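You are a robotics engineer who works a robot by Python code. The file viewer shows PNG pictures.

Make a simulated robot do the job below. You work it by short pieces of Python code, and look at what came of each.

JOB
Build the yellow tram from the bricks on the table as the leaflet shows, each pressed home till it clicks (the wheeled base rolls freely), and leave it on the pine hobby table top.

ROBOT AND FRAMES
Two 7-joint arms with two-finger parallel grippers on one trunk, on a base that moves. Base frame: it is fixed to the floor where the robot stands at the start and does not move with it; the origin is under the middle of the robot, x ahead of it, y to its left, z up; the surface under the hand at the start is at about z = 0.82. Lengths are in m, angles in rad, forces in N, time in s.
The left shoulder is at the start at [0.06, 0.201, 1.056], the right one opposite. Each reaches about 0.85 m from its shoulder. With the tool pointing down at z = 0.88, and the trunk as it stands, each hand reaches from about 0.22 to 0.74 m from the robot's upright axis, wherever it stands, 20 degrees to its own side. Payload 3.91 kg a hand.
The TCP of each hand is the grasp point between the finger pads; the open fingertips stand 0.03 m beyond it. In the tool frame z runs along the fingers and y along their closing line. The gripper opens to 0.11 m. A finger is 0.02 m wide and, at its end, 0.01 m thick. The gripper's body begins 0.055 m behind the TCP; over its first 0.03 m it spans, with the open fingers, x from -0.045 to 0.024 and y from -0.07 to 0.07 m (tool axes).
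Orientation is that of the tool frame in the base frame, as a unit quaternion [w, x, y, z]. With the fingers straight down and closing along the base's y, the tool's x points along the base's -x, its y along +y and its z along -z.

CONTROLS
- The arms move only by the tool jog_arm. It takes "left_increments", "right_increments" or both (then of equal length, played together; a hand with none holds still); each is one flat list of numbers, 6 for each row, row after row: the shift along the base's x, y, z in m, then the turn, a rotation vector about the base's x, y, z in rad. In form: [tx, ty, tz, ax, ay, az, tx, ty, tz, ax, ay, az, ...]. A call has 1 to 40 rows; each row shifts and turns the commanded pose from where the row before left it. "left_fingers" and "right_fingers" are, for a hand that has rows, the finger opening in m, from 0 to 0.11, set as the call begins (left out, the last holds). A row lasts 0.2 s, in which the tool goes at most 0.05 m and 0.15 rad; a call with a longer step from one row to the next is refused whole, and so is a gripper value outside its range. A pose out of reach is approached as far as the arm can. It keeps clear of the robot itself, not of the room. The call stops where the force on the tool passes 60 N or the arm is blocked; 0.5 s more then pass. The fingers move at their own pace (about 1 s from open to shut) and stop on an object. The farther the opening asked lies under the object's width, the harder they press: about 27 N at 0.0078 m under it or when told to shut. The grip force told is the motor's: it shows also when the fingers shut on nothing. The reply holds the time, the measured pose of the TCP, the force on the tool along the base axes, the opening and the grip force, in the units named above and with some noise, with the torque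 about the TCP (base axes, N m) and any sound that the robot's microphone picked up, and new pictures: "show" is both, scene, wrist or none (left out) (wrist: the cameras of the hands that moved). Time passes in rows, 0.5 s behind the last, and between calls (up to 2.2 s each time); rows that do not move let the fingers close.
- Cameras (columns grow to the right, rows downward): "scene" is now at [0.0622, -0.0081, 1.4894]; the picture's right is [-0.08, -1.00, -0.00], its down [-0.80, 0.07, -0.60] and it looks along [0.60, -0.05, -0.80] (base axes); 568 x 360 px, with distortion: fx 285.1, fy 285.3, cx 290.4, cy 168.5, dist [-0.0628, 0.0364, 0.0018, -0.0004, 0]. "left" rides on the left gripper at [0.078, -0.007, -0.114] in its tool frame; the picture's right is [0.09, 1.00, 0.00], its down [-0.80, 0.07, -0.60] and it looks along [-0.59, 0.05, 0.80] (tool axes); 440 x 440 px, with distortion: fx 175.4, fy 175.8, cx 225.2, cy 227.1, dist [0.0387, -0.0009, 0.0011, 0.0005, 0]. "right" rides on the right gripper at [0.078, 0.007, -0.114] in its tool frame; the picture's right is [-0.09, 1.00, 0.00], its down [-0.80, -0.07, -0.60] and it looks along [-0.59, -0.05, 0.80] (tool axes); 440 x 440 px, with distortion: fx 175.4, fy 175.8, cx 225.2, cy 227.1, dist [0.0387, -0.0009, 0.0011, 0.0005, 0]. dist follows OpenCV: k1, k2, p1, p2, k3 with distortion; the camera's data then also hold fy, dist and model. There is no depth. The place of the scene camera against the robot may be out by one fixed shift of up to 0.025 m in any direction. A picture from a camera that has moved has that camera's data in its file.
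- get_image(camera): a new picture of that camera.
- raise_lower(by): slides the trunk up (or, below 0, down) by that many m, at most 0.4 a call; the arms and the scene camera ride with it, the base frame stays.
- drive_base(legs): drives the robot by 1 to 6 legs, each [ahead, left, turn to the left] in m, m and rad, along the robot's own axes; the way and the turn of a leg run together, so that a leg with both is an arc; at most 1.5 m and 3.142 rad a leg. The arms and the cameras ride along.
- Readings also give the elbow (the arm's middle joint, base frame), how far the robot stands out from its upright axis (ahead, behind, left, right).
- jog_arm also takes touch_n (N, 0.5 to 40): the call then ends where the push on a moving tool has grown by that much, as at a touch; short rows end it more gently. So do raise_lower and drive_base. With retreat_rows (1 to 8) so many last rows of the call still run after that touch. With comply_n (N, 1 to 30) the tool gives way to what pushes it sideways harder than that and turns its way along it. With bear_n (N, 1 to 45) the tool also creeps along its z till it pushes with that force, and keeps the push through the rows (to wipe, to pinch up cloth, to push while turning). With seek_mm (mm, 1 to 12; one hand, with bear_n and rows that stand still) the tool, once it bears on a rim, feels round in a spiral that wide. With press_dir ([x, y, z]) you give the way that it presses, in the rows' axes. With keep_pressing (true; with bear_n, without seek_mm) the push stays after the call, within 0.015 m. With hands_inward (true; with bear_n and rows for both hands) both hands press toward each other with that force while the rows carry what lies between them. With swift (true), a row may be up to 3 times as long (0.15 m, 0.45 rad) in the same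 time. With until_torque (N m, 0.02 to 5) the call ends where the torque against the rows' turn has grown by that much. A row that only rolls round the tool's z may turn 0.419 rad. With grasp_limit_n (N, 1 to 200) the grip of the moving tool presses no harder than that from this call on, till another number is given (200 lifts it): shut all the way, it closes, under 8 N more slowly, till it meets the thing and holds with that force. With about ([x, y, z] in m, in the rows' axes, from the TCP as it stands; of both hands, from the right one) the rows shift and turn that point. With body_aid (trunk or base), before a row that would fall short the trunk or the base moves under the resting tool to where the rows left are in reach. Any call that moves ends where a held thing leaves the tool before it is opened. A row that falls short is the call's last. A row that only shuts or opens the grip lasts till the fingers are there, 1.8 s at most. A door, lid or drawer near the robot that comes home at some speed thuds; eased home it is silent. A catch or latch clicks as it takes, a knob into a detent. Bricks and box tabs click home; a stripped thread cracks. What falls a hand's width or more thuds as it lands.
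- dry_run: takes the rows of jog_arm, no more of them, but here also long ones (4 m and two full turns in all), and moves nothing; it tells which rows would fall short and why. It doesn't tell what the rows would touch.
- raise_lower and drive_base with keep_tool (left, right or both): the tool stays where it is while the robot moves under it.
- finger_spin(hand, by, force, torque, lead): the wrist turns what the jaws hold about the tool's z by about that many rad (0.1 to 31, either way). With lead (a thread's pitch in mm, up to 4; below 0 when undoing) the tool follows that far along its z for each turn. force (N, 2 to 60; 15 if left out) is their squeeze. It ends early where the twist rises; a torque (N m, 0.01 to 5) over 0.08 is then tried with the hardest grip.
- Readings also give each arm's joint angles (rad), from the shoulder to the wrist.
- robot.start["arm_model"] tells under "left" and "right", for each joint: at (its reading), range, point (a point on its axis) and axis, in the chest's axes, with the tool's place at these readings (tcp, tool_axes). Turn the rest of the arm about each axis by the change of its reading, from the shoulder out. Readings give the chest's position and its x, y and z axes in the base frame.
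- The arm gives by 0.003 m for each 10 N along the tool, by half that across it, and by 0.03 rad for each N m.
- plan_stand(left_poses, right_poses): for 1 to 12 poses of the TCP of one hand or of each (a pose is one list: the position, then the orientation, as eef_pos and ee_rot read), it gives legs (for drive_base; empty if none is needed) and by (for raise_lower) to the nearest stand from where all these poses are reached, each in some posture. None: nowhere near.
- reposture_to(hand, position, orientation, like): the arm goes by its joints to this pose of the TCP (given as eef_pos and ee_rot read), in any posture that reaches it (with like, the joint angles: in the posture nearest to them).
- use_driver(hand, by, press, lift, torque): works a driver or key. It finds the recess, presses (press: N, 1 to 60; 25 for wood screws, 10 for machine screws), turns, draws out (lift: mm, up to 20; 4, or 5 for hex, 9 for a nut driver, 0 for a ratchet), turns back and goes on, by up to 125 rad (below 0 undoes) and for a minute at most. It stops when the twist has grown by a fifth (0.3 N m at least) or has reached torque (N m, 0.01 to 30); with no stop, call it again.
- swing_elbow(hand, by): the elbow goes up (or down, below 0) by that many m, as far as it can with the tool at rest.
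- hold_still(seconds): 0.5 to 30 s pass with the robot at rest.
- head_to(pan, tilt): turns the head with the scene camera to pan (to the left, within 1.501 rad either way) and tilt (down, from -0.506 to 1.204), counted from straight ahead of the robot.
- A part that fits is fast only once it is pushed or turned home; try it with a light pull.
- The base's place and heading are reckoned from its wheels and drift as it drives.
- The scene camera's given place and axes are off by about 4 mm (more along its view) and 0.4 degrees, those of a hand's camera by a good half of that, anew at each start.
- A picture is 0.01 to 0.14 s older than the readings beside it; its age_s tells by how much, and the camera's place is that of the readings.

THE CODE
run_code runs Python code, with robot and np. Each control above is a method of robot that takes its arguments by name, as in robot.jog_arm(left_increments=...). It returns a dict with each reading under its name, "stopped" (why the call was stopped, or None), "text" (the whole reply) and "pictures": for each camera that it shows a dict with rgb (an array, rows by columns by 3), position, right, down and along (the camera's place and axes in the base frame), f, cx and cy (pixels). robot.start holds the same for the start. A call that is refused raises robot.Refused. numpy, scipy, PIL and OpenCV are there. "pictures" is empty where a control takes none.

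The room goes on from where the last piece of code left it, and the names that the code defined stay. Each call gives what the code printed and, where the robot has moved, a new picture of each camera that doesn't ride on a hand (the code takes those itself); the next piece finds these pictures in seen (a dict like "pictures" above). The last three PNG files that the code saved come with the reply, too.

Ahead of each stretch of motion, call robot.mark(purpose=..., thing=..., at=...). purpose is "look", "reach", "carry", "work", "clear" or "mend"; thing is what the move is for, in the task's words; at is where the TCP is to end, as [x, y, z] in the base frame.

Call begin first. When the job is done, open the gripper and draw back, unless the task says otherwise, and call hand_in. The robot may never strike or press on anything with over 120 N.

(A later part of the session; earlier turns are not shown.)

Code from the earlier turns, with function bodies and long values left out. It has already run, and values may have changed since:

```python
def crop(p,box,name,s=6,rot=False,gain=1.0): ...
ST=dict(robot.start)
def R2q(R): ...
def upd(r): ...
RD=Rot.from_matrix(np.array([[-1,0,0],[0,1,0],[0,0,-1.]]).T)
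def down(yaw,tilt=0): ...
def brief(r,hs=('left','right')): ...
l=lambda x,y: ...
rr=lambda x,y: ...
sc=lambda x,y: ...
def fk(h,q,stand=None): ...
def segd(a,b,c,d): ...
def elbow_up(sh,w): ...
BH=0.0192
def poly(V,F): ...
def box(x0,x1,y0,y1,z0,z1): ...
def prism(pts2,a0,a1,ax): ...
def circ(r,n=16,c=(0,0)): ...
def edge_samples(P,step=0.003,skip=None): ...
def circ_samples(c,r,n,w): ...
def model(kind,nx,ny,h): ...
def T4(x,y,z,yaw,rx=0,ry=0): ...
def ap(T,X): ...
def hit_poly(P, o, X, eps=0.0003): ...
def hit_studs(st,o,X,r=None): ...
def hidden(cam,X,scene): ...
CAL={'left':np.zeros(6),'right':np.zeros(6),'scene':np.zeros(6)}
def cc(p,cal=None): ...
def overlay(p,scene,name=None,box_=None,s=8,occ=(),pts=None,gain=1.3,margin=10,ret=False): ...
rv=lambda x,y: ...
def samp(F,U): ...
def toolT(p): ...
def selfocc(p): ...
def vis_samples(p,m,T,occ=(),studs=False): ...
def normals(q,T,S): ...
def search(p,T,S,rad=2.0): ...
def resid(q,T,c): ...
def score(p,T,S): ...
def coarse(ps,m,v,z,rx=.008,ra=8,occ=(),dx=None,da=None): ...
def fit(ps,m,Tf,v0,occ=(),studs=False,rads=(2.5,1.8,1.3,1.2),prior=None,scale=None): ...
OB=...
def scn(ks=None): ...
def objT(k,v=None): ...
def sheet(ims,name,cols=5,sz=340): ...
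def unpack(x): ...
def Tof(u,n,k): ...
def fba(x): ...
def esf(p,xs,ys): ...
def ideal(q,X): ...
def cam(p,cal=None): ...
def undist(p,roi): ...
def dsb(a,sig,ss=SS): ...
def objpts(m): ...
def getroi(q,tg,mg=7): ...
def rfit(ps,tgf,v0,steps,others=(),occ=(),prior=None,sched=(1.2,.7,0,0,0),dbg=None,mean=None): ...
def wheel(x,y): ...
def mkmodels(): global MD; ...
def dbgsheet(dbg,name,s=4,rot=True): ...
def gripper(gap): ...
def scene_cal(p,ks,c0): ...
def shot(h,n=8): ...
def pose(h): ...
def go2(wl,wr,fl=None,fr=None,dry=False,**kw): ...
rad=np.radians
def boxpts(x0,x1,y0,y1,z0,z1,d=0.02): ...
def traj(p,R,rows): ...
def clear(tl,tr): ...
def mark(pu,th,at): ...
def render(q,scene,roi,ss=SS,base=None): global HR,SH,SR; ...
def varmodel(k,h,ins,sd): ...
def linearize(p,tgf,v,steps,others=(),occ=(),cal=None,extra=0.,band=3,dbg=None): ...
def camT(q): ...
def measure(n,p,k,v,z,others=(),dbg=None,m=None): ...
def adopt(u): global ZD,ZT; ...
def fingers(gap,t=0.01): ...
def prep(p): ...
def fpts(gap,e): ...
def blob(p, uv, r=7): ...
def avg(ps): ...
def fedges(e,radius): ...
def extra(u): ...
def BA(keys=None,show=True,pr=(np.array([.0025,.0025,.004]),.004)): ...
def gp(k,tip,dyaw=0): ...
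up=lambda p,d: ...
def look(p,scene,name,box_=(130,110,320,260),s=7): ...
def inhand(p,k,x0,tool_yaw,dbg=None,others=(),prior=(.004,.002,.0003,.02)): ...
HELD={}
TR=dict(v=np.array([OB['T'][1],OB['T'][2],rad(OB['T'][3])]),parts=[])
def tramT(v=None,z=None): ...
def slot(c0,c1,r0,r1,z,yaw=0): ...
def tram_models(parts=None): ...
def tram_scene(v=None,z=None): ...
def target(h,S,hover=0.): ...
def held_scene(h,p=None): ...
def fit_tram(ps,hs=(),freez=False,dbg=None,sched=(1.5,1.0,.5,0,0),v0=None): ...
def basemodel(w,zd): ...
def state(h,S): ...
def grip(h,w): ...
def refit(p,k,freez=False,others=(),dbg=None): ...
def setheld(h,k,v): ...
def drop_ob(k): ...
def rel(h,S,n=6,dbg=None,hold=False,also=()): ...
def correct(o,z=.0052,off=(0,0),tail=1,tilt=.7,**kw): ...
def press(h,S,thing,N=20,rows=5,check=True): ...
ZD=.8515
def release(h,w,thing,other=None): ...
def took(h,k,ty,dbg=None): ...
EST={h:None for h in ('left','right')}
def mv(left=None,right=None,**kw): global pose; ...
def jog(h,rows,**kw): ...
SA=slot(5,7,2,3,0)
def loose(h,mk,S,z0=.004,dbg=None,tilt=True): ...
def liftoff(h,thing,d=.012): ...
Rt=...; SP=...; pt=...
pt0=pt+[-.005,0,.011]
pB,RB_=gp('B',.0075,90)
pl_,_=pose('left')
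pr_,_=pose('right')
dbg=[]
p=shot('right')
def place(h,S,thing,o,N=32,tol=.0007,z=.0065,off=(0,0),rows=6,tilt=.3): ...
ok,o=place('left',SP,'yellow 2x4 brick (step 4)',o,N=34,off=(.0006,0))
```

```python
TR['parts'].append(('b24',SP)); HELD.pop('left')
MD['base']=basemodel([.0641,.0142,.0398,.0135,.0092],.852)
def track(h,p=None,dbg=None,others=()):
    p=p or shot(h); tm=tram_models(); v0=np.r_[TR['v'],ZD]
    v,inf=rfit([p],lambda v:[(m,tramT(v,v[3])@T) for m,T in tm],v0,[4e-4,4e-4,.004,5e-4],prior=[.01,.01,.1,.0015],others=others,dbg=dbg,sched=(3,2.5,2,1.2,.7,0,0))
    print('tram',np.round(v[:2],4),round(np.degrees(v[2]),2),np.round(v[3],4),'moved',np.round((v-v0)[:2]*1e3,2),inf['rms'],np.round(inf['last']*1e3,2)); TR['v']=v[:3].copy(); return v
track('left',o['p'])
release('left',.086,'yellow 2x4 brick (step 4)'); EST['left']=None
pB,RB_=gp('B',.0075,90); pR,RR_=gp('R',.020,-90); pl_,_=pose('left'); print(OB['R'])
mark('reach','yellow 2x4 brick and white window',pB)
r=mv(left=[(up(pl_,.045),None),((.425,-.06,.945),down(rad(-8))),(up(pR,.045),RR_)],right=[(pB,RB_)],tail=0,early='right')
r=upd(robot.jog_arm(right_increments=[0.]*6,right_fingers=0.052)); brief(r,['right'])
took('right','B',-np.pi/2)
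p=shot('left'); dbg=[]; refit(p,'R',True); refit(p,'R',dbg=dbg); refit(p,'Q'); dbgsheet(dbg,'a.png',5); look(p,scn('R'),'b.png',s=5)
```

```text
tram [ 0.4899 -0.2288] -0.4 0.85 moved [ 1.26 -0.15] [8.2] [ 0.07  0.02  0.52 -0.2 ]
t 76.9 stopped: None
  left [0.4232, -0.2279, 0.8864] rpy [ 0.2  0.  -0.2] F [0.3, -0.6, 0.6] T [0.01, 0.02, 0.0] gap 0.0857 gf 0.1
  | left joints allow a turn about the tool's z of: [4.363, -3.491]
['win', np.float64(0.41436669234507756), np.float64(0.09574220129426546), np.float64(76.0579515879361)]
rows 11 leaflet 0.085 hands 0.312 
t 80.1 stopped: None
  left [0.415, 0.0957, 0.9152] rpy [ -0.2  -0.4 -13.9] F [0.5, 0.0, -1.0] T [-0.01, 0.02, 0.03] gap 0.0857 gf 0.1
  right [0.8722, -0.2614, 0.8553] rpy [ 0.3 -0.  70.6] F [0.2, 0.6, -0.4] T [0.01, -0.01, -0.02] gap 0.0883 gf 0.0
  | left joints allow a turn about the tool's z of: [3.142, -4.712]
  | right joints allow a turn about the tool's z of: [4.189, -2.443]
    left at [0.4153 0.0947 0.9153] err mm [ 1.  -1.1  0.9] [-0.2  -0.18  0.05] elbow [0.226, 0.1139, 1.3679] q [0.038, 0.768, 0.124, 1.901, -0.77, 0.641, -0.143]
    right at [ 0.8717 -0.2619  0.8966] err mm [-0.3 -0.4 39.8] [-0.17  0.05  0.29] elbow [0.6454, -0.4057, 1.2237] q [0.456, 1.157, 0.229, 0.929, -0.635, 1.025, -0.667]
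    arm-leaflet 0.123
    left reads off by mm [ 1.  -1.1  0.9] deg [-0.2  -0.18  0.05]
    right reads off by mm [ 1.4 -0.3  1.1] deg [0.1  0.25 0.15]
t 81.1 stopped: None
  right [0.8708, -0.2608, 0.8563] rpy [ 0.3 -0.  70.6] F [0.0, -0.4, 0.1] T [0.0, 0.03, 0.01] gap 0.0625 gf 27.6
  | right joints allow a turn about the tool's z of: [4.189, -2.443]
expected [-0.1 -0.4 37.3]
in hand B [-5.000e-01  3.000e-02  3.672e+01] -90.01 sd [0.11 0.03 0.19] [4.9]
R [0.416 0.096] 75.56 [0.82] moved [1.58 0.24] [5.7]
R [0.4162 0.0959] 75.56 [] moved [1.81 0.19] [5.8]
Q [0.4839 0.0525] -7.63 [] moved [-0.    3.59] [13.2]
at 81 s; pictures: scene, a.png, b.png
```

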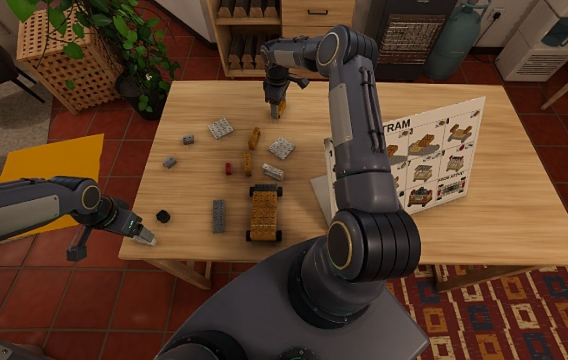

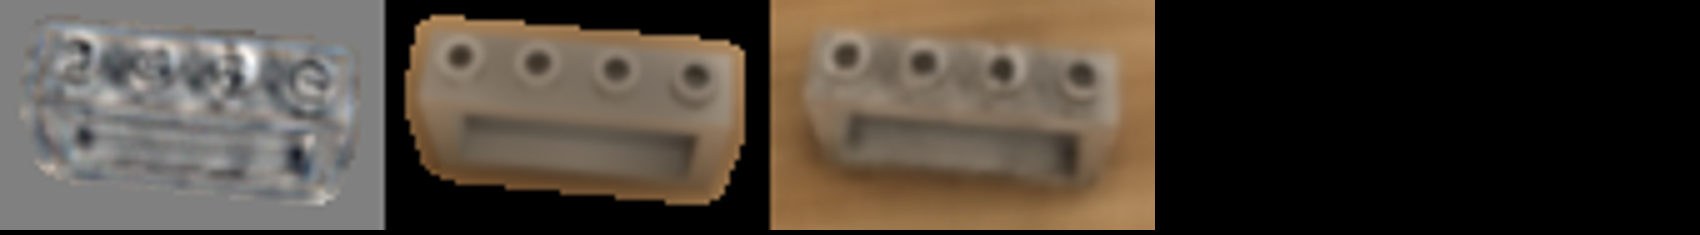

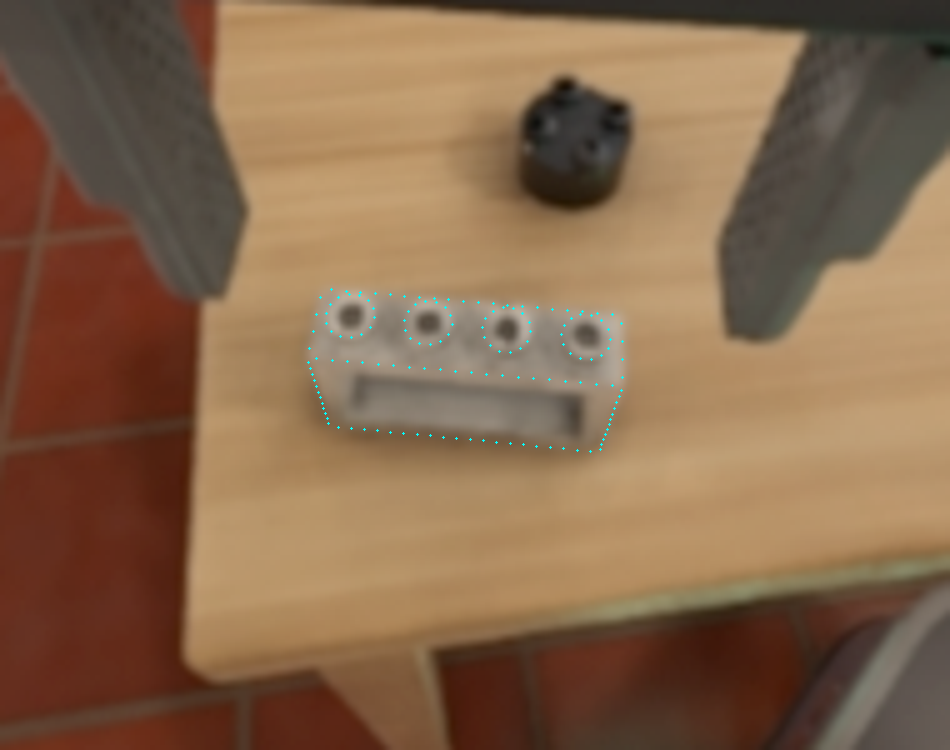

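```python
def scene_track(ks):
    p=shot('scene',10); scene_cal(p,ks,CAL['scene']); dbg=[]; v=track('scene',p,dbg); return p
p=scene_track('SKMHGJNOE'); overlay(p,scn('SKMHGJNOE')+tram_scene(),'c.png',(150,110,360,260),6)
SB=slot(8,9,0,3,0,-np.pi/2); pt,Rt=target('right',SB); print(pt,np.degrees((Rt*RD.inv()).as_rotvec()))
assert abs((Rt*RD.inv()).as_rotvec()[2])<.1
pt0=pt+[.006,0,.011]; pR,RR_=gp('R',.020,-90); pr_,_=pose('right')
mark('carry','yellow 2x4 brick (step 4)',pt)
r=mv(left=[(pR,RR_)],right=[(up(pr_,.05)+[-.003,0,0],None),((.70,-.24,.955),down(rad(28))),(up(pt0,.035)+[.004,0,0],Rt),(pt0,Rt)],tail=2,late='left')
dbg=[]; o=rel('right',SB,dbg=dbg); dbgsheet(dbg,'a.png',3)
```

```text
tram [ 0.4898 -0.2285] -0.37 0.8522 moved [-0.06  0.24] [6.9] [ 0.14  0.04 -0.09 -0.05]
[ 0.55331029 -0.22898419  0.88822157] [ 2.19728601e-17  7.01668636e-15 -3.58844038e-01]
rows 13 leaflet 0.057 hands 0.173 
t 84.8 stopped: None
  left [0.4146, 0.0959, 0.8691] rpy [ -0.2  -0.3 -14.4] F [-0.3, -0.6, 0.1] T [0.01, 0.0, -0.01] gap 0.0857 gf 0.1
  right [0.5596, -0.2273, 0.8989] rpy [-0.2  0.3  0.1] F [0.3, -0.7, 0.4] T [-0.02, 0.01, -0.01] gap 0.0625 gf 27.0
  | left joints allow a turn about the tool's z of: [3.142, -4.712]
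  | right joints allow a turn about the tool's z of: [3.316, -4.712]
    left at [0.4148 0.0953 0.9147] err mm [-1.4 -0.6 45.4] [-0.08 -0.07  0.52] elbow [0.2547, 0.1221, 1.3436] q [0.028, 0.887, 0.059, 1.876, -0.834, 0.538, -0.099]
    right at [ 0.8726 -0.2616  0.8573] err mm [313.3 -32.6 -41.9] [1.000e-01 6.000e-02 7.091e+01] elbow [0.5242, -0.3313, 1.3978] q [-0.206, 0.728, -0.216, 2.14, -0.609, 0.367, 1.237]
    arm-leaflet 0.146
    left reads off by mm [-1.5 -1.1  0.5] deg [-0.35 -0.14  0.  ]
    right reads off by mm [-0.7  1.5  1.3] deg [-0.15  0.37  0.39]
tram shift [-0.27 -0.13  0.66] [0.12 0.16 0.19] [5.3] last [-0.01 -0.01  0.04 -0.15  0.    0.45]
in hand B [-0.87 -0.08 37.01] -89.83 sd [0.09 0.03 0.16] [5.5]
>>> part off its slot (along, across, up) mm [ 5.62  1.48 11.36] deg [-0.32  0.17  0.45]
at 85 s; pictures: scene, c.png, a.png
```

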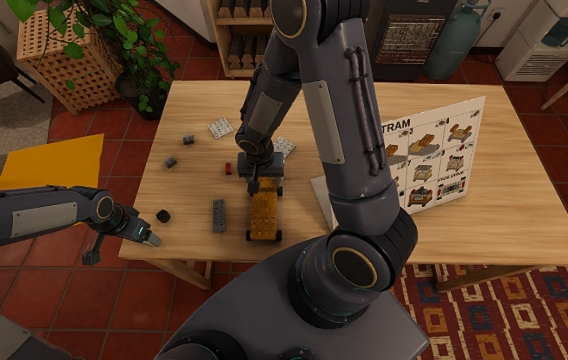

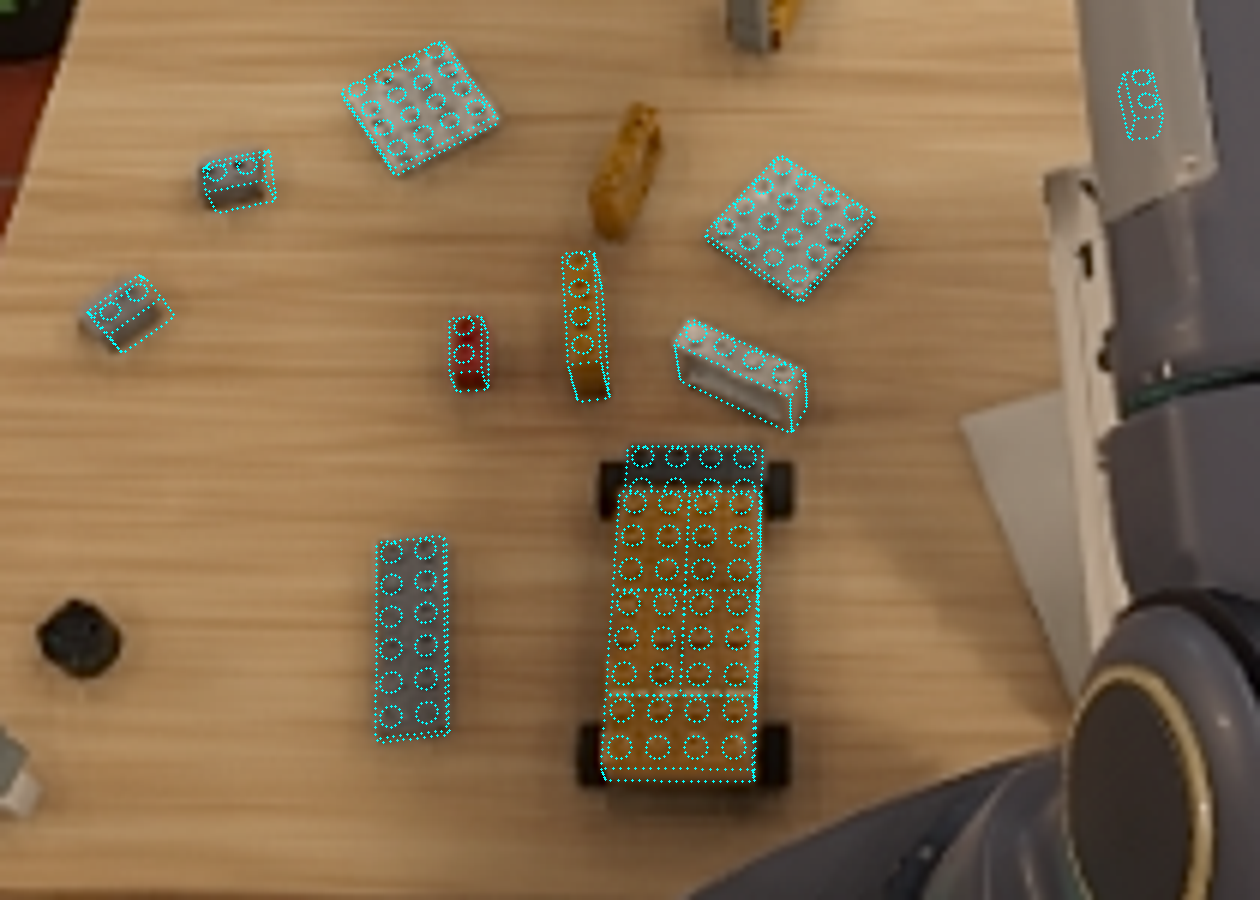

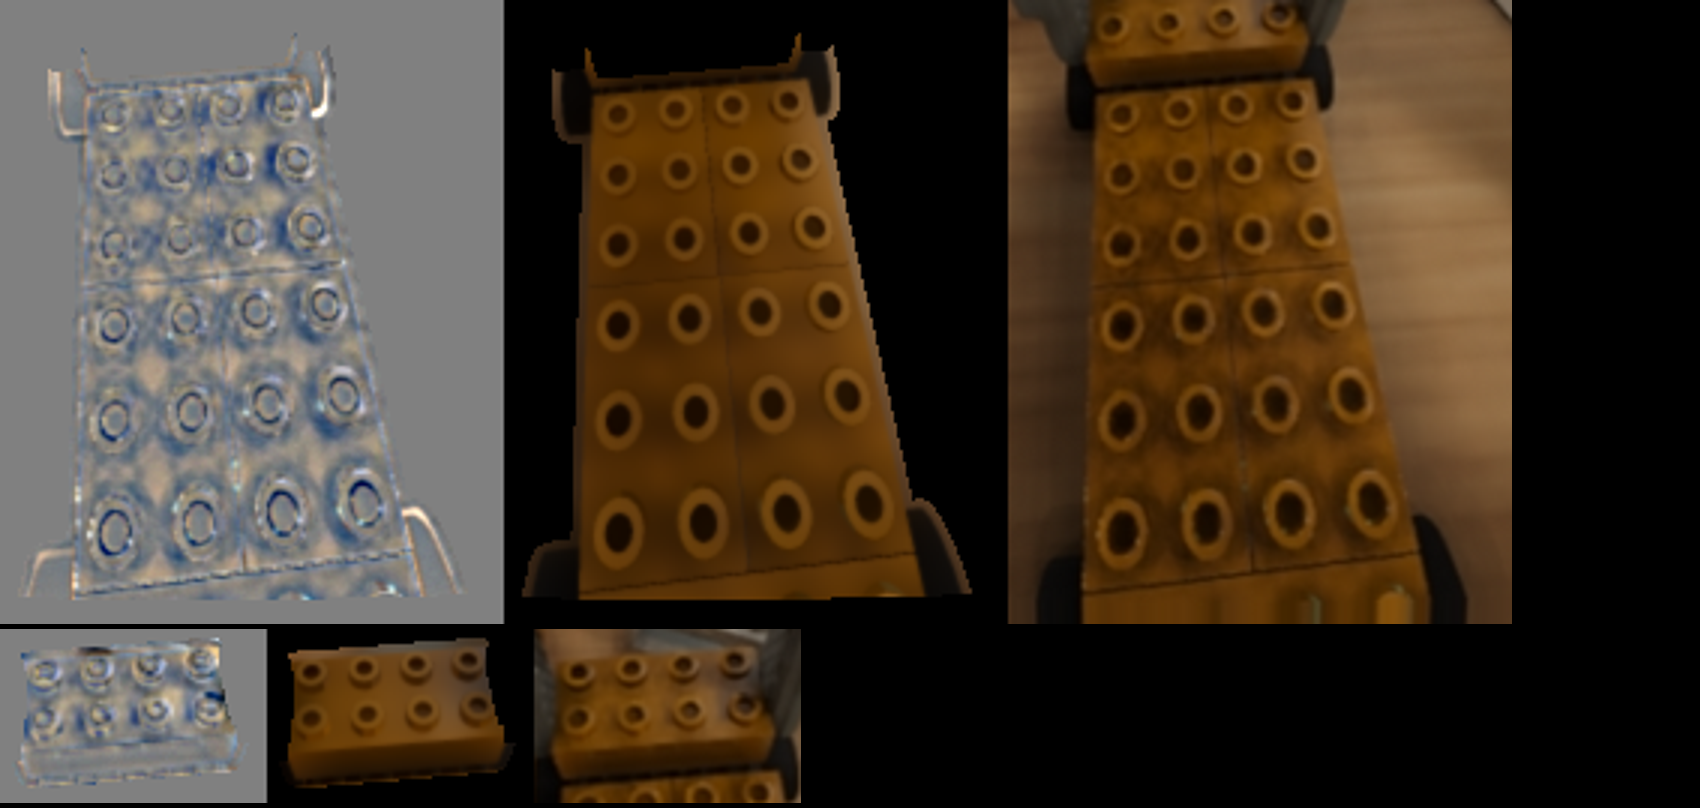

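```python
o['e'][1]*=.7
ok,o=place('right',SB,'yellow 2x4 brick (step 4)',o,N=34,off=(-.0008,0)); print(ok)
crop(o['p'],(150,120,310,260),'b.png',6,rot=True,gain=1.7)
```

```text
t 85.7 stopped: None
  right [0.5521, -0.2289, 0.8942] rpy [-0.2  0.2 -0.3] F [0.2, -0.4, -0.3] T [-0.02, -0.01, 0.0] gap 0.0625 gf 27.6
  | right joints allow a turn about the tool's z of: [3.316, -4.887]
   shift [-4.71 -2.58 -4.94]
tram shift [ 0.78 -0.37  0.9 ] [-0.02  0.23  0.54] [5.5] last [ 0.02  0.01  0.12  0.07  0.52 -0.92]
in hand B [-0.77 -0.08 36.87] -89.83 sd [0.11 0.04 0.19] [6.2]
>>> part off its slot (along, across, up) mm [ 0.03 -0.85  6.32] deg [-0.54 -0.21 -0.09]
t 86.1 stopped: None
  right [0.5541, -0.2286, 0.8945] rpy [-0.1  0.2 -0.3] F [-0.8, -0.9, -0.6] T [0.0, 0.0, -0.01] gap 0.0625 gf 26.9
  | right joints allow a turn about the tool's z of: [3.316, -4.887]
   shift [ 0.38  0.45 -0.77]
tram shift [ 0.57 -0.15 -0.23] [-0.03  0.21  0.49] [5.5] last [ 0.01 -0.01  0.08 -0.1  -0.3  -0.61]
in hand B [-0.71 -0.08 36.78] -89.81 sd [0.11 0.04 0.19] [6.2]
>>> part off its slot (along, across, up) mm [-0.19 -0.15  6.76] deg [-0.36 -0.19 -0.  ]
t 87.5 stopped: None
  right [0.5526, -0.2288, 0.8881] rpy [-0.1  0.1 -0.3] F [-0.2, -4.4, 36.1] T [-0.12, -0.01, -0.03] gap 0.0625 gf 26.9
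  | right joints allow a turn about the tool's z of: [3.316, -4.887]
  | heard: click
   shift [-0.63  1.47 -5.28]
tram shift [-0.41  1.28  1.06] [-0.24  0.02 -0.1 ] [5.3] last [-0.02  0.03  0.01 -0.16  1.64  0.86]
in hand B [-0.73 -0.18 36.58] -89.93 sd [0.1  0.04 0.18] [6.1]
>>> part off its slot (along, across, up) mm [-0.28 -0.11  0.4 ] deg [-0.15  0.16  0.12]
True
at 88 s; pictures: scene, b.png
```

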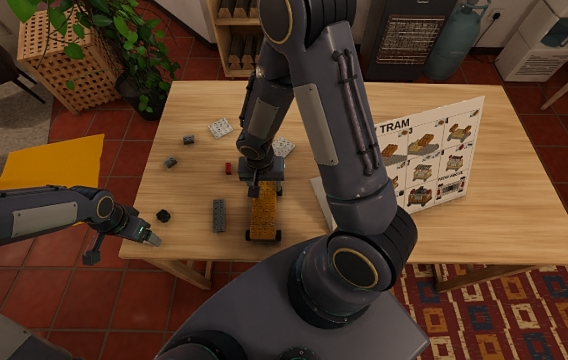

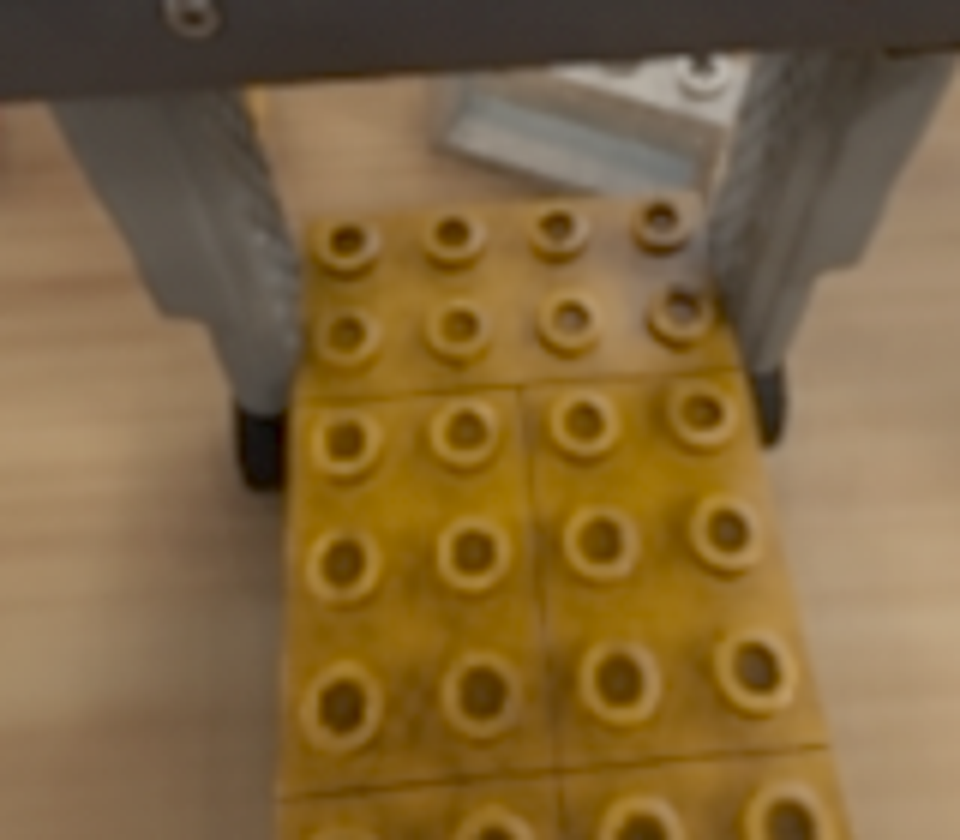

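```python
TR['parts'].append(('b24',SB)); HELD.pop('right')
release('right',.082,'yellow 2x4 brick (step 4)',other=('left',.052)); EST['right']=None
took('left','R',np.pi/2)
print(OB['K']); pK,RK=gp('K',.020,-90); pr_,_=pose('right')
mark('reach','white window (step 5)',pK)
r=mv(right=[(up(pr_,.035)+[.003,0,0],None),(up(pK,.05),RK)],tail=1,vmax=.03)
p=shot('right'); dbg=[]; refit(p,'K',dbg=dbg,others=tram_scene()); track('right',p,dbg); dbgsheet(dbg,'a.png',3); look(p,scn('KJ')+tram_scene(),'b.png',(100,60,350,260),s=5)
```

```text
t 88.5 stopped: None
  right [0.5525, -0.2286, 0.8867] rpy [-0.2  0.1 -0.3] F [-0.3, -0.2, 0.7] T [0.0, 0.03, 0.02] gap 0.0815 gf 0.3
  left [0.4145, 0.0961, 0.8689] rpy [ -0.2  -0.3 -14.4] F [-1.3, -0.5, 1.3] T [-0.02, -0.02, 0.01] gap 0.0629 gf 26.5
  | left joints allow a turn about the tool's z of: [3.142, -4.712]
  | right joints allow a turn about the tool's z of: [3.316, -4.887]
expected [-1.1  1.6 50.3]
in hand R [ 0.9  -0.06 48.66] 89.82 sd [0.12 0.03 0.19] [6.0]
['win', np.float64(0.6143828255135579), np.float64(-0.24941648329635893), np.float64(62.18795361329998)]
rows 6 leaflet 0.055 hands 0.169 
t 90.3 stopped: None
  right [0.6142, -0.248, 0.9173] rpy [ -0.2   0.2 -27.5] F [0.2, -0.6, -0.1] T [0.03, 0.01, 0.02] gap 0.0815 gf 0.0
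  | right joints allow a turn about the tool's z of: [2.967, -5.061]
    right at [ 0.6134 -0.2491  0.9168] err mm [-1.   0.3 -2.5] [0.17 0.13 0.04] elbow [0.5268, -0.3576, 1.4042] q [-0.131, 0.668, -0.279, 2.033, -0.407, 0.459, 1.375]
    arm-leaflet 0.138
    right reads off by mm [-1.   0.3 -2.5] deg [0.17 0.13 0.04]
K [ 0.6141 -0.2486] 62.08 [] moved [-0.33  0.77] [4.6]
tram [ 0.4898 -0.2284] -0.54 0.8507 moved [-0.74 -0.73] [6.5] [-0.01 -0.01  0.18  0.06]
at 90 s; pictures: scene, b.png
```

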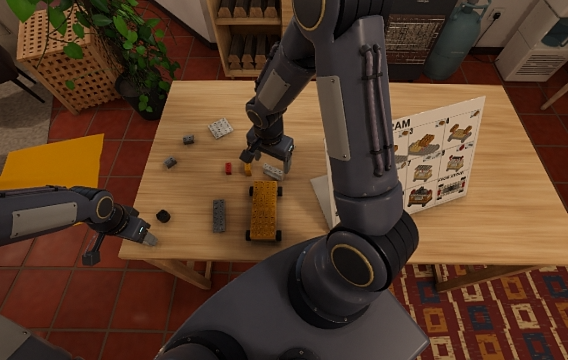

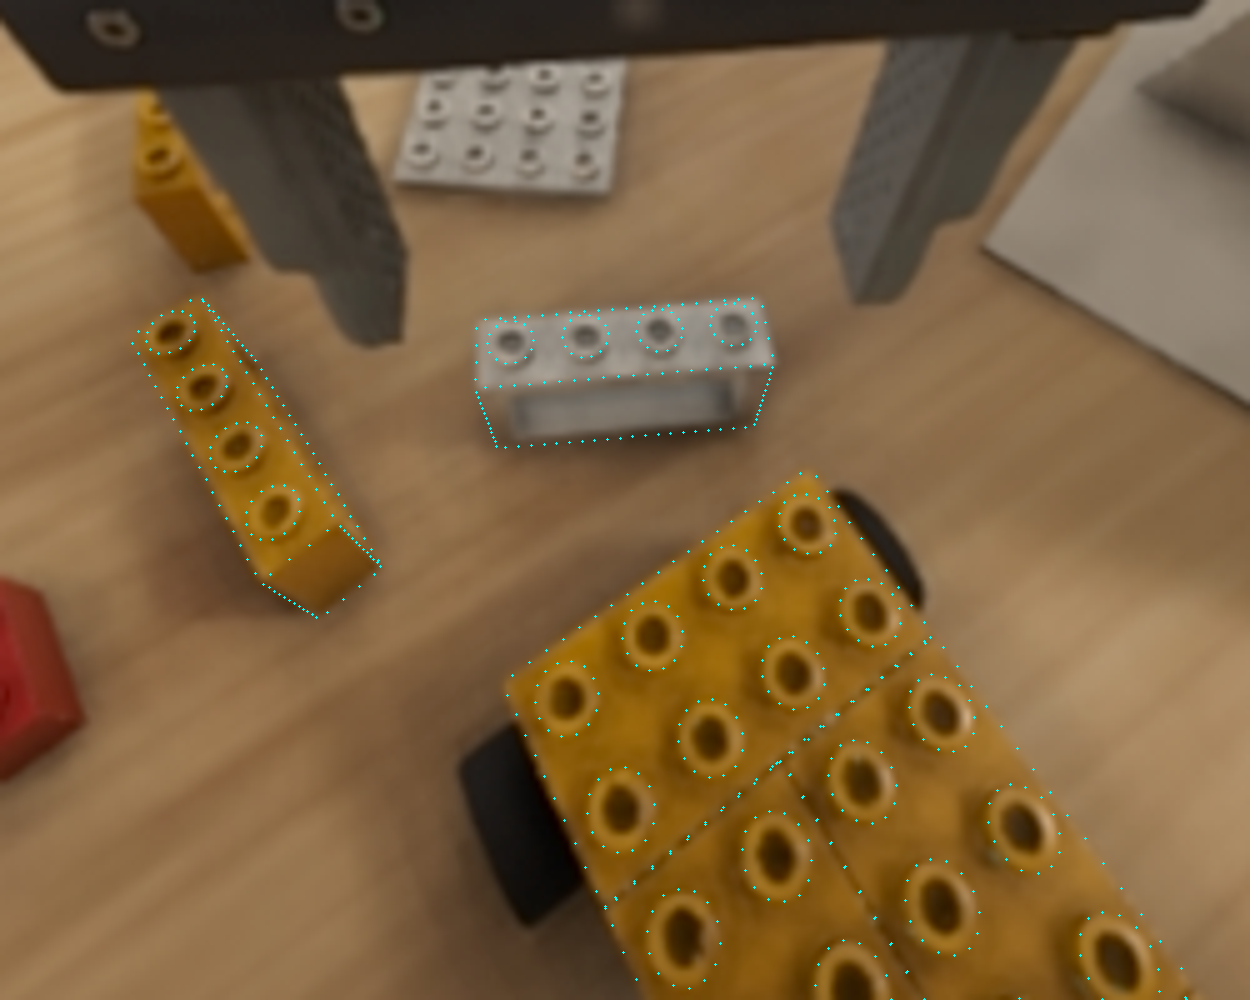

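```python
def pick(h,k,tip,dyaw,width,thing,ty,**kw):
    p,R=gp(k,tip,dyaw); mark('reach',thing,p)
    mv(**{h:[(p,R)]},vmax=.03,**kw)
    r=upd(robot.jog_arm(**{h+'_increments':[0.]*6,h+'_fingers':float(max(0,width-.012))})); brief(r,[h])
    assert abs(r[h+'_finger_gap']-width)<.004 and r[h+'_grip_force']>20
    return took(h,k,ty)
def slot_for(h,c0,c1,r0,r1,z,want,sym=np.pi,base_yaw=0):
    best=None
    for i in range(int(round(2*np.pi/sym))):
        S=slot(c0,c1,r0,r1,z,base_yaw+i*sym); pt,Rt=target(h,S); d=(Rt*down(rad(want)).inv()).magnitude()
        if best is None or d<best[0]: best=(d,S,pt,Rt)
    assert best[0]<.2; return best[1:]
pick('right','K',.020,-90,.064,'white window (step 5)',np.pi/2)
SK,pt,Rt=slot_for('right',3,6,0,0,BH,-90); pt0=up(pt,.010); pr_,_=pose('right'); print(pt)
mark('carry','white window (step 5)',pt)
r=mv(right=[(up(pr_,.062),None),(up(pt0,.022)+[.06,0,0],down(rad(-62))),(up(pt0,.012),Rt),(pt0,Rt)],tail=3,vmax=.035)
dbg=[]; o=rel('right',SK,dbg=dbg); dbgsheet(dbg,'a.png',2)
```

```text
rows 2 leaflet 0.050 hands 0.207 
t 91.2 stopped: None
  right [0.6136, -0.2484, 0.867] rpy [ -0.    0.1 -28.1] F [0.9, 0.2, 0.4] T [-0.03, 0.0, 0.0] gap 0.0815 gf 0.0
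  | right joints allow a turn about the tool's z of: [2.967, -5.061]
    right at [ 0.614  -0.2493  0.9183] err mm [-0.1 -0.6 49. ] [0.07 0.05 0.13] elbow [0.5512, -0.3302, 1.3697] q [-0.103, 0.819, -0.304, 2.009, -0.41, 0.325, 1.391]
    arm-leaflet 0.124
    right reads off by mm [ 0.6 -0.6  0.2] deg [ 0.02  0.02 -0.3 ]
t 92.3 stopped: None
  right [0.6139, -0.2482, 0.8666] rpy [  0.1  -0.2 -28. ] F [-0.3, 0.5, 0.1] T [-0.01, 0.0, -0.03] gap 0.0625 gf 27.0
  | right joints allow a turn about the tool's z of: [2.967, -5.061]
expected [ 0.9  0.6 49.9]
in hand K [-0.45  0.19 48.37] 90.04 sd [0.11 0.04 0.2 ] [6.1]
[ 0.48934524 -0.25199043  0.91907476]
rows 12 leaflet 0.031 hands 0.158 
t 95.4 stopped: None
  right [0.4894, -0.2518, 0.9278] rpy [  0.2  -0.2 -90.5] F [0.1, -0.2, -0.3] T [0.01, -0.01, 0.02] gap 0.0625 gf 26.8
  | right joints allow a turn about the tool's z of: [1.745, -6.283]
    right at [ 0.6143 -0.2489  0.8694] err mm [125.    3.1 -59.6] [1.000e-02 0.000e+00 6.253e+01] elbow [0.4359, -0.3049, 1.4393] q [-0.661, 0.672, -0.572, 2.384, -0.024, 0.234, 2.403]
    arm-leaflet 0.156
    right reads off by mm [-1.2  0.1  0.2] deg [-0.33 -0.3   0.04]
tram shift [0.23 0.08 0.94] [ 0.2  -0.06 -0.14] [5.2] last [ 0.01  0.    0.02 -0.24 -0.43  0.06]
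in hand K [-2.100e-01  2.000e-02  4.792e+01] 90.14 sd [0.07 0.03 0.12] [5.8]
>>> part off its slot (along, across, up) mm [-1.32 -0.04  9.76] deg [-0.27 -0.16 -0.05]
at 95 s; pictures: scene, a.png
```

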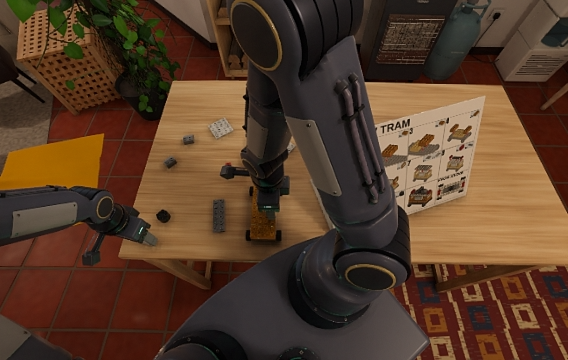

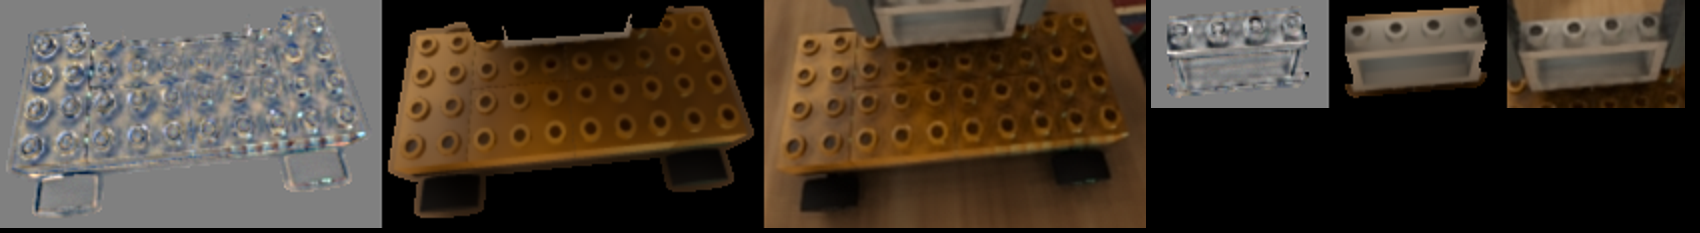

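```python
ok,o=place('right',SK,'white window (step 5)',o,N=26,z=.0062); print(ok)
crop(o['p'],(140,100,320,260),'b.png',6,rot=True,gain=1.5)
```

```text
t 96.1 stopped: None
  right [0.49, -0.2499, 0.9254] rpy [  0.2  -0.2 -90.5] F [-0.8, -0.6, -0.9] T [0.01, -0.05, 0.0] gap 0.0625 gf 27.3
  | right joints allow a turn about the tool's z of: [1.745, -6.283]
   shift [ 0.78 -0.06 -3.96]
tram shift [-0.29 -0.4   0.4 ] [ 0.01  0.13 -0.39] [5.2] last [ 0.   -0.    0.01 -0.07 -0.61 -0.27]
in hand K [-2.200e-01  1.000e-02  4.794e+01] 90.17 sd [0.06 0.03 0.12] [5.8]
>>> part off its slot (along, across, up) mm [-0.29  0.44  6.31] deg [-0.35  0.09 -0.05]
t 97.5 stopped: None
  right [0.4891, -0.2504, 0.9183] rpy [  0.2  -0.3 -90.5] F [-1.3, -3.3, 27.1] T [-0.12, -0.02, 0.01] gap 0.0625 gf 27.4
  | right joints allow a turn about the tool's z of: [1.92, -6.283]
  | heard: click
   shift [ 1.55 -0.64 -6.62]
tram shift [ 1.01 -0.55 -0.15] [-0.01  0.28 -0.3 ] [5.3] last [ 0.02  0.01  0.01 -0.36  0.06 -0.17]
in hand K [-0.42 -0.05 48.55] 90.15 sd [0.05 0.03 0.08] [6.2]
>>> part off its slot (along, across, up) mm [-0.02 -0.01 -0.37] deg [-0.62  0.05 -0.1 ]
True
at 98 s; pictures: scene, b.png
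```

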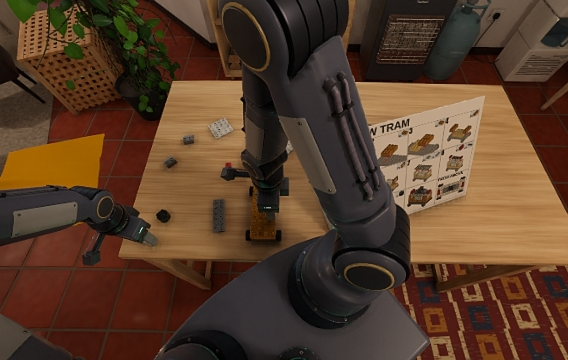

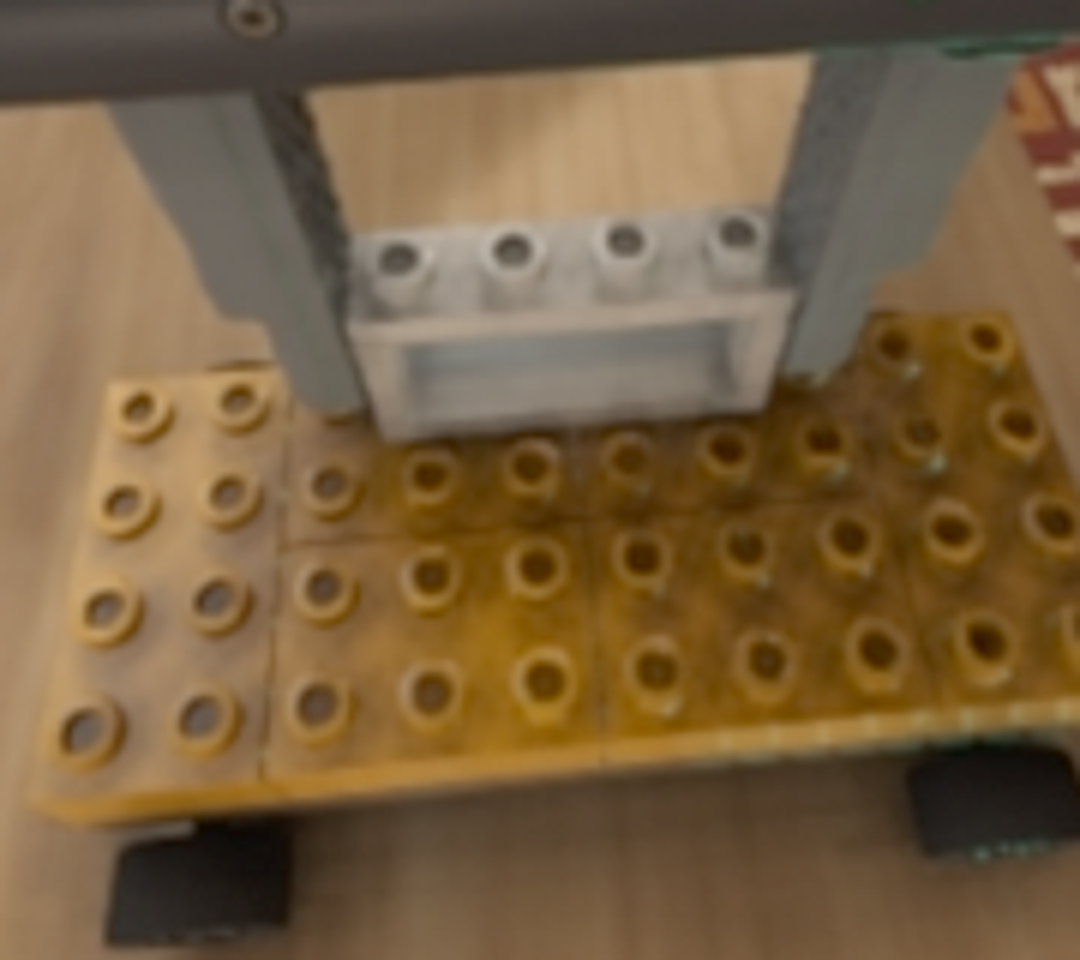

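```python
TR['parts'].append(('win',SK)); HELD.pop('right')
release('right',.082,'white window (step 5)'); EST['right']=None
SR_,pt,Rt=slot_for('left',3,6,3,3,BH,-90); pt0=up(pt,.010); pr_,_=pose('right'); pl_,_=pose('left'); print(pt,OB['I'])
pI,RI=gp('I',.020,-90)
mark('carry','white window (step 5)',pt)
r=mv(left=[(up(pl_,.045),None),((.45,-.07,.955),down(rad(-55))),(up(pt0,.018)+[0,.008,0],Rt),(pt0,Rt)],right=[(up(pr_,.04),None),((.62,-.22,.955),down(rad(-98))),(up(pI,.05),RI)],tail=3,late='left',delay=2)
dbg=[]; o=rel('left',SR_,dbg=dbg); dbgsheet(dbg,'a.png',3)
p=shot('right'); refit(p,'I'); refit(p,'H'); refit(p,'J')
```

```text
t 98.7 stopped: None
  right [0.4908, -0.2521, 0.9195] rpy [  0.2   0.  -90.6] F [-0.5, -0.6, 0.8] T [-0.02, -0.04, 0.02] gap 0.0819 gf 0.0
  | right joints allow a turn about the tool's z of: [1.745, -6.283]
[ 0.49110353 -0.20610564  0.91935597] ['win', np.float64(0.7386563790602718), np.float64(-0.18562881921217889), np.float64(-17.564982945096403)]
rows 15 leaflet 0.075 hands 0.067 
t 102.4 stopped: None
  left [0.4896, -0.2059, 0.9275] rpy [ -0.1  -0.1 -90.2] F [-0.4, -0.1, -0.3] T [-0.03, -0.02, 0.04] gap 0.0629 gf 26.9
  right [0.7408, -0.1848, 0.918] rpy [-1.000e-01  2.000e-01 -1.076e+02] F [-0.7, -0.1, 0.0] T [0.0, 0.0, 0.01] gap 0.0819 gf 0.1
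  | left joints allow a turn about the tool's z of: [2.618, -5.061]
  | right joints allow a turn about the tool's z of: [1.222, -6.109]
    left at [0.4156 0.0955 0.8696] err mm [-75.5 301.6 -59.8] [-1.600e-01  5.000e-02  7.572e+01] elbow [0.351, -0.0104, 1.3333] q [-0.492, 1.114, 0.468, 1.749, -0.935, 0.871, -0.609]
    right at [ 0.739  -0.1856  0.919 ] err mm [ 0.4  0.  -0.3] [ 0.3  -0.16 -0.06] elbow [0.5422, -0.276, 1.3501] q [-0.23, 0.951, -0.541, 1.47, 0.127, 0.757, 2.306]
    arm-leaflet 0.216
    left reads off by mm [-2.5 -0.  -1.3] deg [-0.07  0.21  0.13]
    right reads off by mm [ 0.4  0.  -0.3] deg [ 0.3  -0.16 -0.06]
tram shift [-1.97  0.85  0.65] [-0.09  0.24  0.41] [6.4] last [-0.23  0.08  0.12  0.55  0.12 -1.52]
in hand R [ 0.42 -0.05 48.67] 89.95 sd [0.07 0.03 0.13] [6.9]
>>> part off its slot (along, across, up) mm [-0.71 -1.4   8.05] deg [-0.31 -0.19  0.35]
I [ 0.7383 -0.1856] -18.6 [] moved [-0.37 -0.01] [5.4]
H [ 0.7123 -0.2728] 52.43 [] moved [-0.64 -0.57] [5.8]
J [ 0.6423 -0.1709] 7.2 [] moved [-0.79 -0.27] [6.6]
at 102 s; pictures: scene, a.png
```

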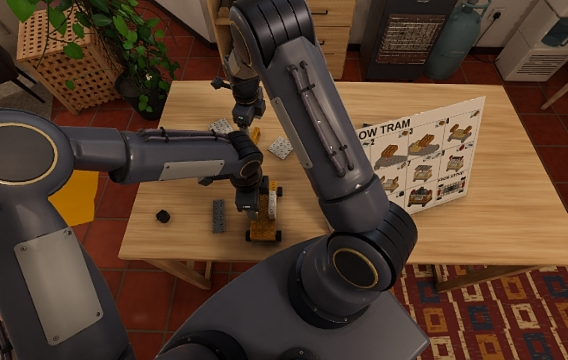

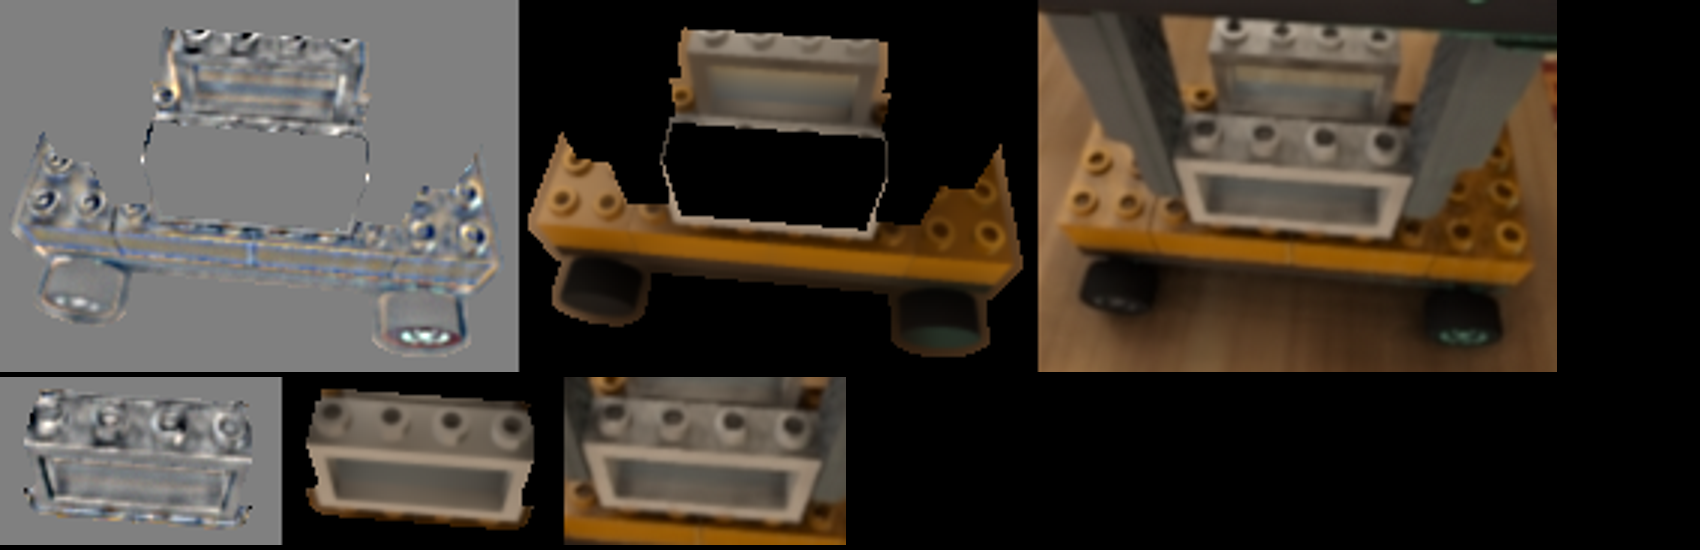

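```python
def rfit(ps,tgf,v0,steps,others=(),occ=(),prior=None,sched=(1.2,.7,0,0,0),dbg=None,mean=None):
    v=np.array(v0,float); steps=np.array(steps,float); m0=v.copy() if mean is None else np.array(mean,float)
    Pm=np.diag(1/np.array(prior,float)**2) if prior is not None else np.diag(1/(steps*30)**2)
    sched=list(sched); it=0; rep=0
    while it<len(sched):
        ex=sched[it]; Hs=Pm.copy(); g=Pm@(m0-v); rm=[]; db=[]
        for p in ps:
            o=linearize(p,tgf,v,steps*(1+ex),others,occ,extra=ex,dbg=db)
            if o: Hs=Hs+o[0]; g=g+o[1]; rm.append(round(o[2],1))
        d=np.linalg.solve(Hs,g)*1.25; v=v+np.clip(d,-steps*8,steps*8)
        big=np.abs(d/steps)[:2].max()>(.2 if ex==0 else .6*(1+ex))
        if big and rep<8 and (ex>0 or it==len(sched)-1): rep+=1
        else: it+=1
    if dbg is not None: dbg+=db
    return v,dict(sd=np.sqrt(np.diag(np.linalg.inv(Hs))),rms=rm,last=d,H=Hs)
o=rel('left',SR_)
ok,o=place('left',SR_,'white window (step 5)',o,N=26,z=.0062); print(ok)
crop(o['p'],(120,100,340,260),'b.png',6,rot=True,gain=1.5)
```

```text
tram shift [-0.5   0.08  0.9 ] [ 0.21  0.32 -0.02] [5.7] last [-0.03  0.    0.01  0.68 -0.48 -0.57]
in hand R [ 4.200e-01 -4.000e-02  4.868e+01] 89.97 sd [0.07 0.03 0.13] [6.9]
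>>> part off its slot (along, across, up) mm [-0.02 -1.55  7.8 ] deg [-0.39  0.23  0.17]
t 102.9 stopped: None
  left [0.4905, -0.2041, 0.9263] rpy [ -0.1  -0.1 -90. ] F [-0.1, 0.2, -0.6] T [0.0, 0.01, 0.02] gap 0.0629 gf 27.4
  | left joints allow a turn about the tool's z of: [2.443, -5.061]
   shift [ 1.75  0.14 -1.56]
tram shift [ 1.34 -1.01  0.04] [-0.1   0.35 -0.06] [5.9] last [ 0.05 -0.02 -0.02  0.28 -0.88 -0.87]
in hand R [ 0.44 -0.07 48.65] 90.01 sd [0.07 0.03 0.13] [7.2]
>>> part off its slot (along, across, up) mm [ 0.41 -0.51  7.12] deg [-0.44  0.21  0.18]
t 104.3 stopped: None
  left [0.4912, -0.2042, 0.9194] rpy [ -0.1  -0.1 -90.3] F [0.2, 2.0, 25.4] T [0.0, 0.2, -0.06] gap 0.0629 gf 26.7
  | left joints allow a turn about the tool's z of: [2.618, -5.061]
  | heard: click
   shift [ 0.92  0.63 -6.8 ]
tram shift [1.05 0.33 0.92] [0.15 0.14 0.11] [6.0] last [ 0.02  0.02  0.02 -0.23 -0.27 -0.13]
in hand R [ 0.58 -0.05 48.28] 90.07 sd [0.04 0.03 0.08] [7.0]
>>> part off its slot (along, across, up) mm [ 0.23 -0.17 -0.19] deg [-0.16  0.1  -0.03]
True
at 104 s; pictures: scene, b.png
```

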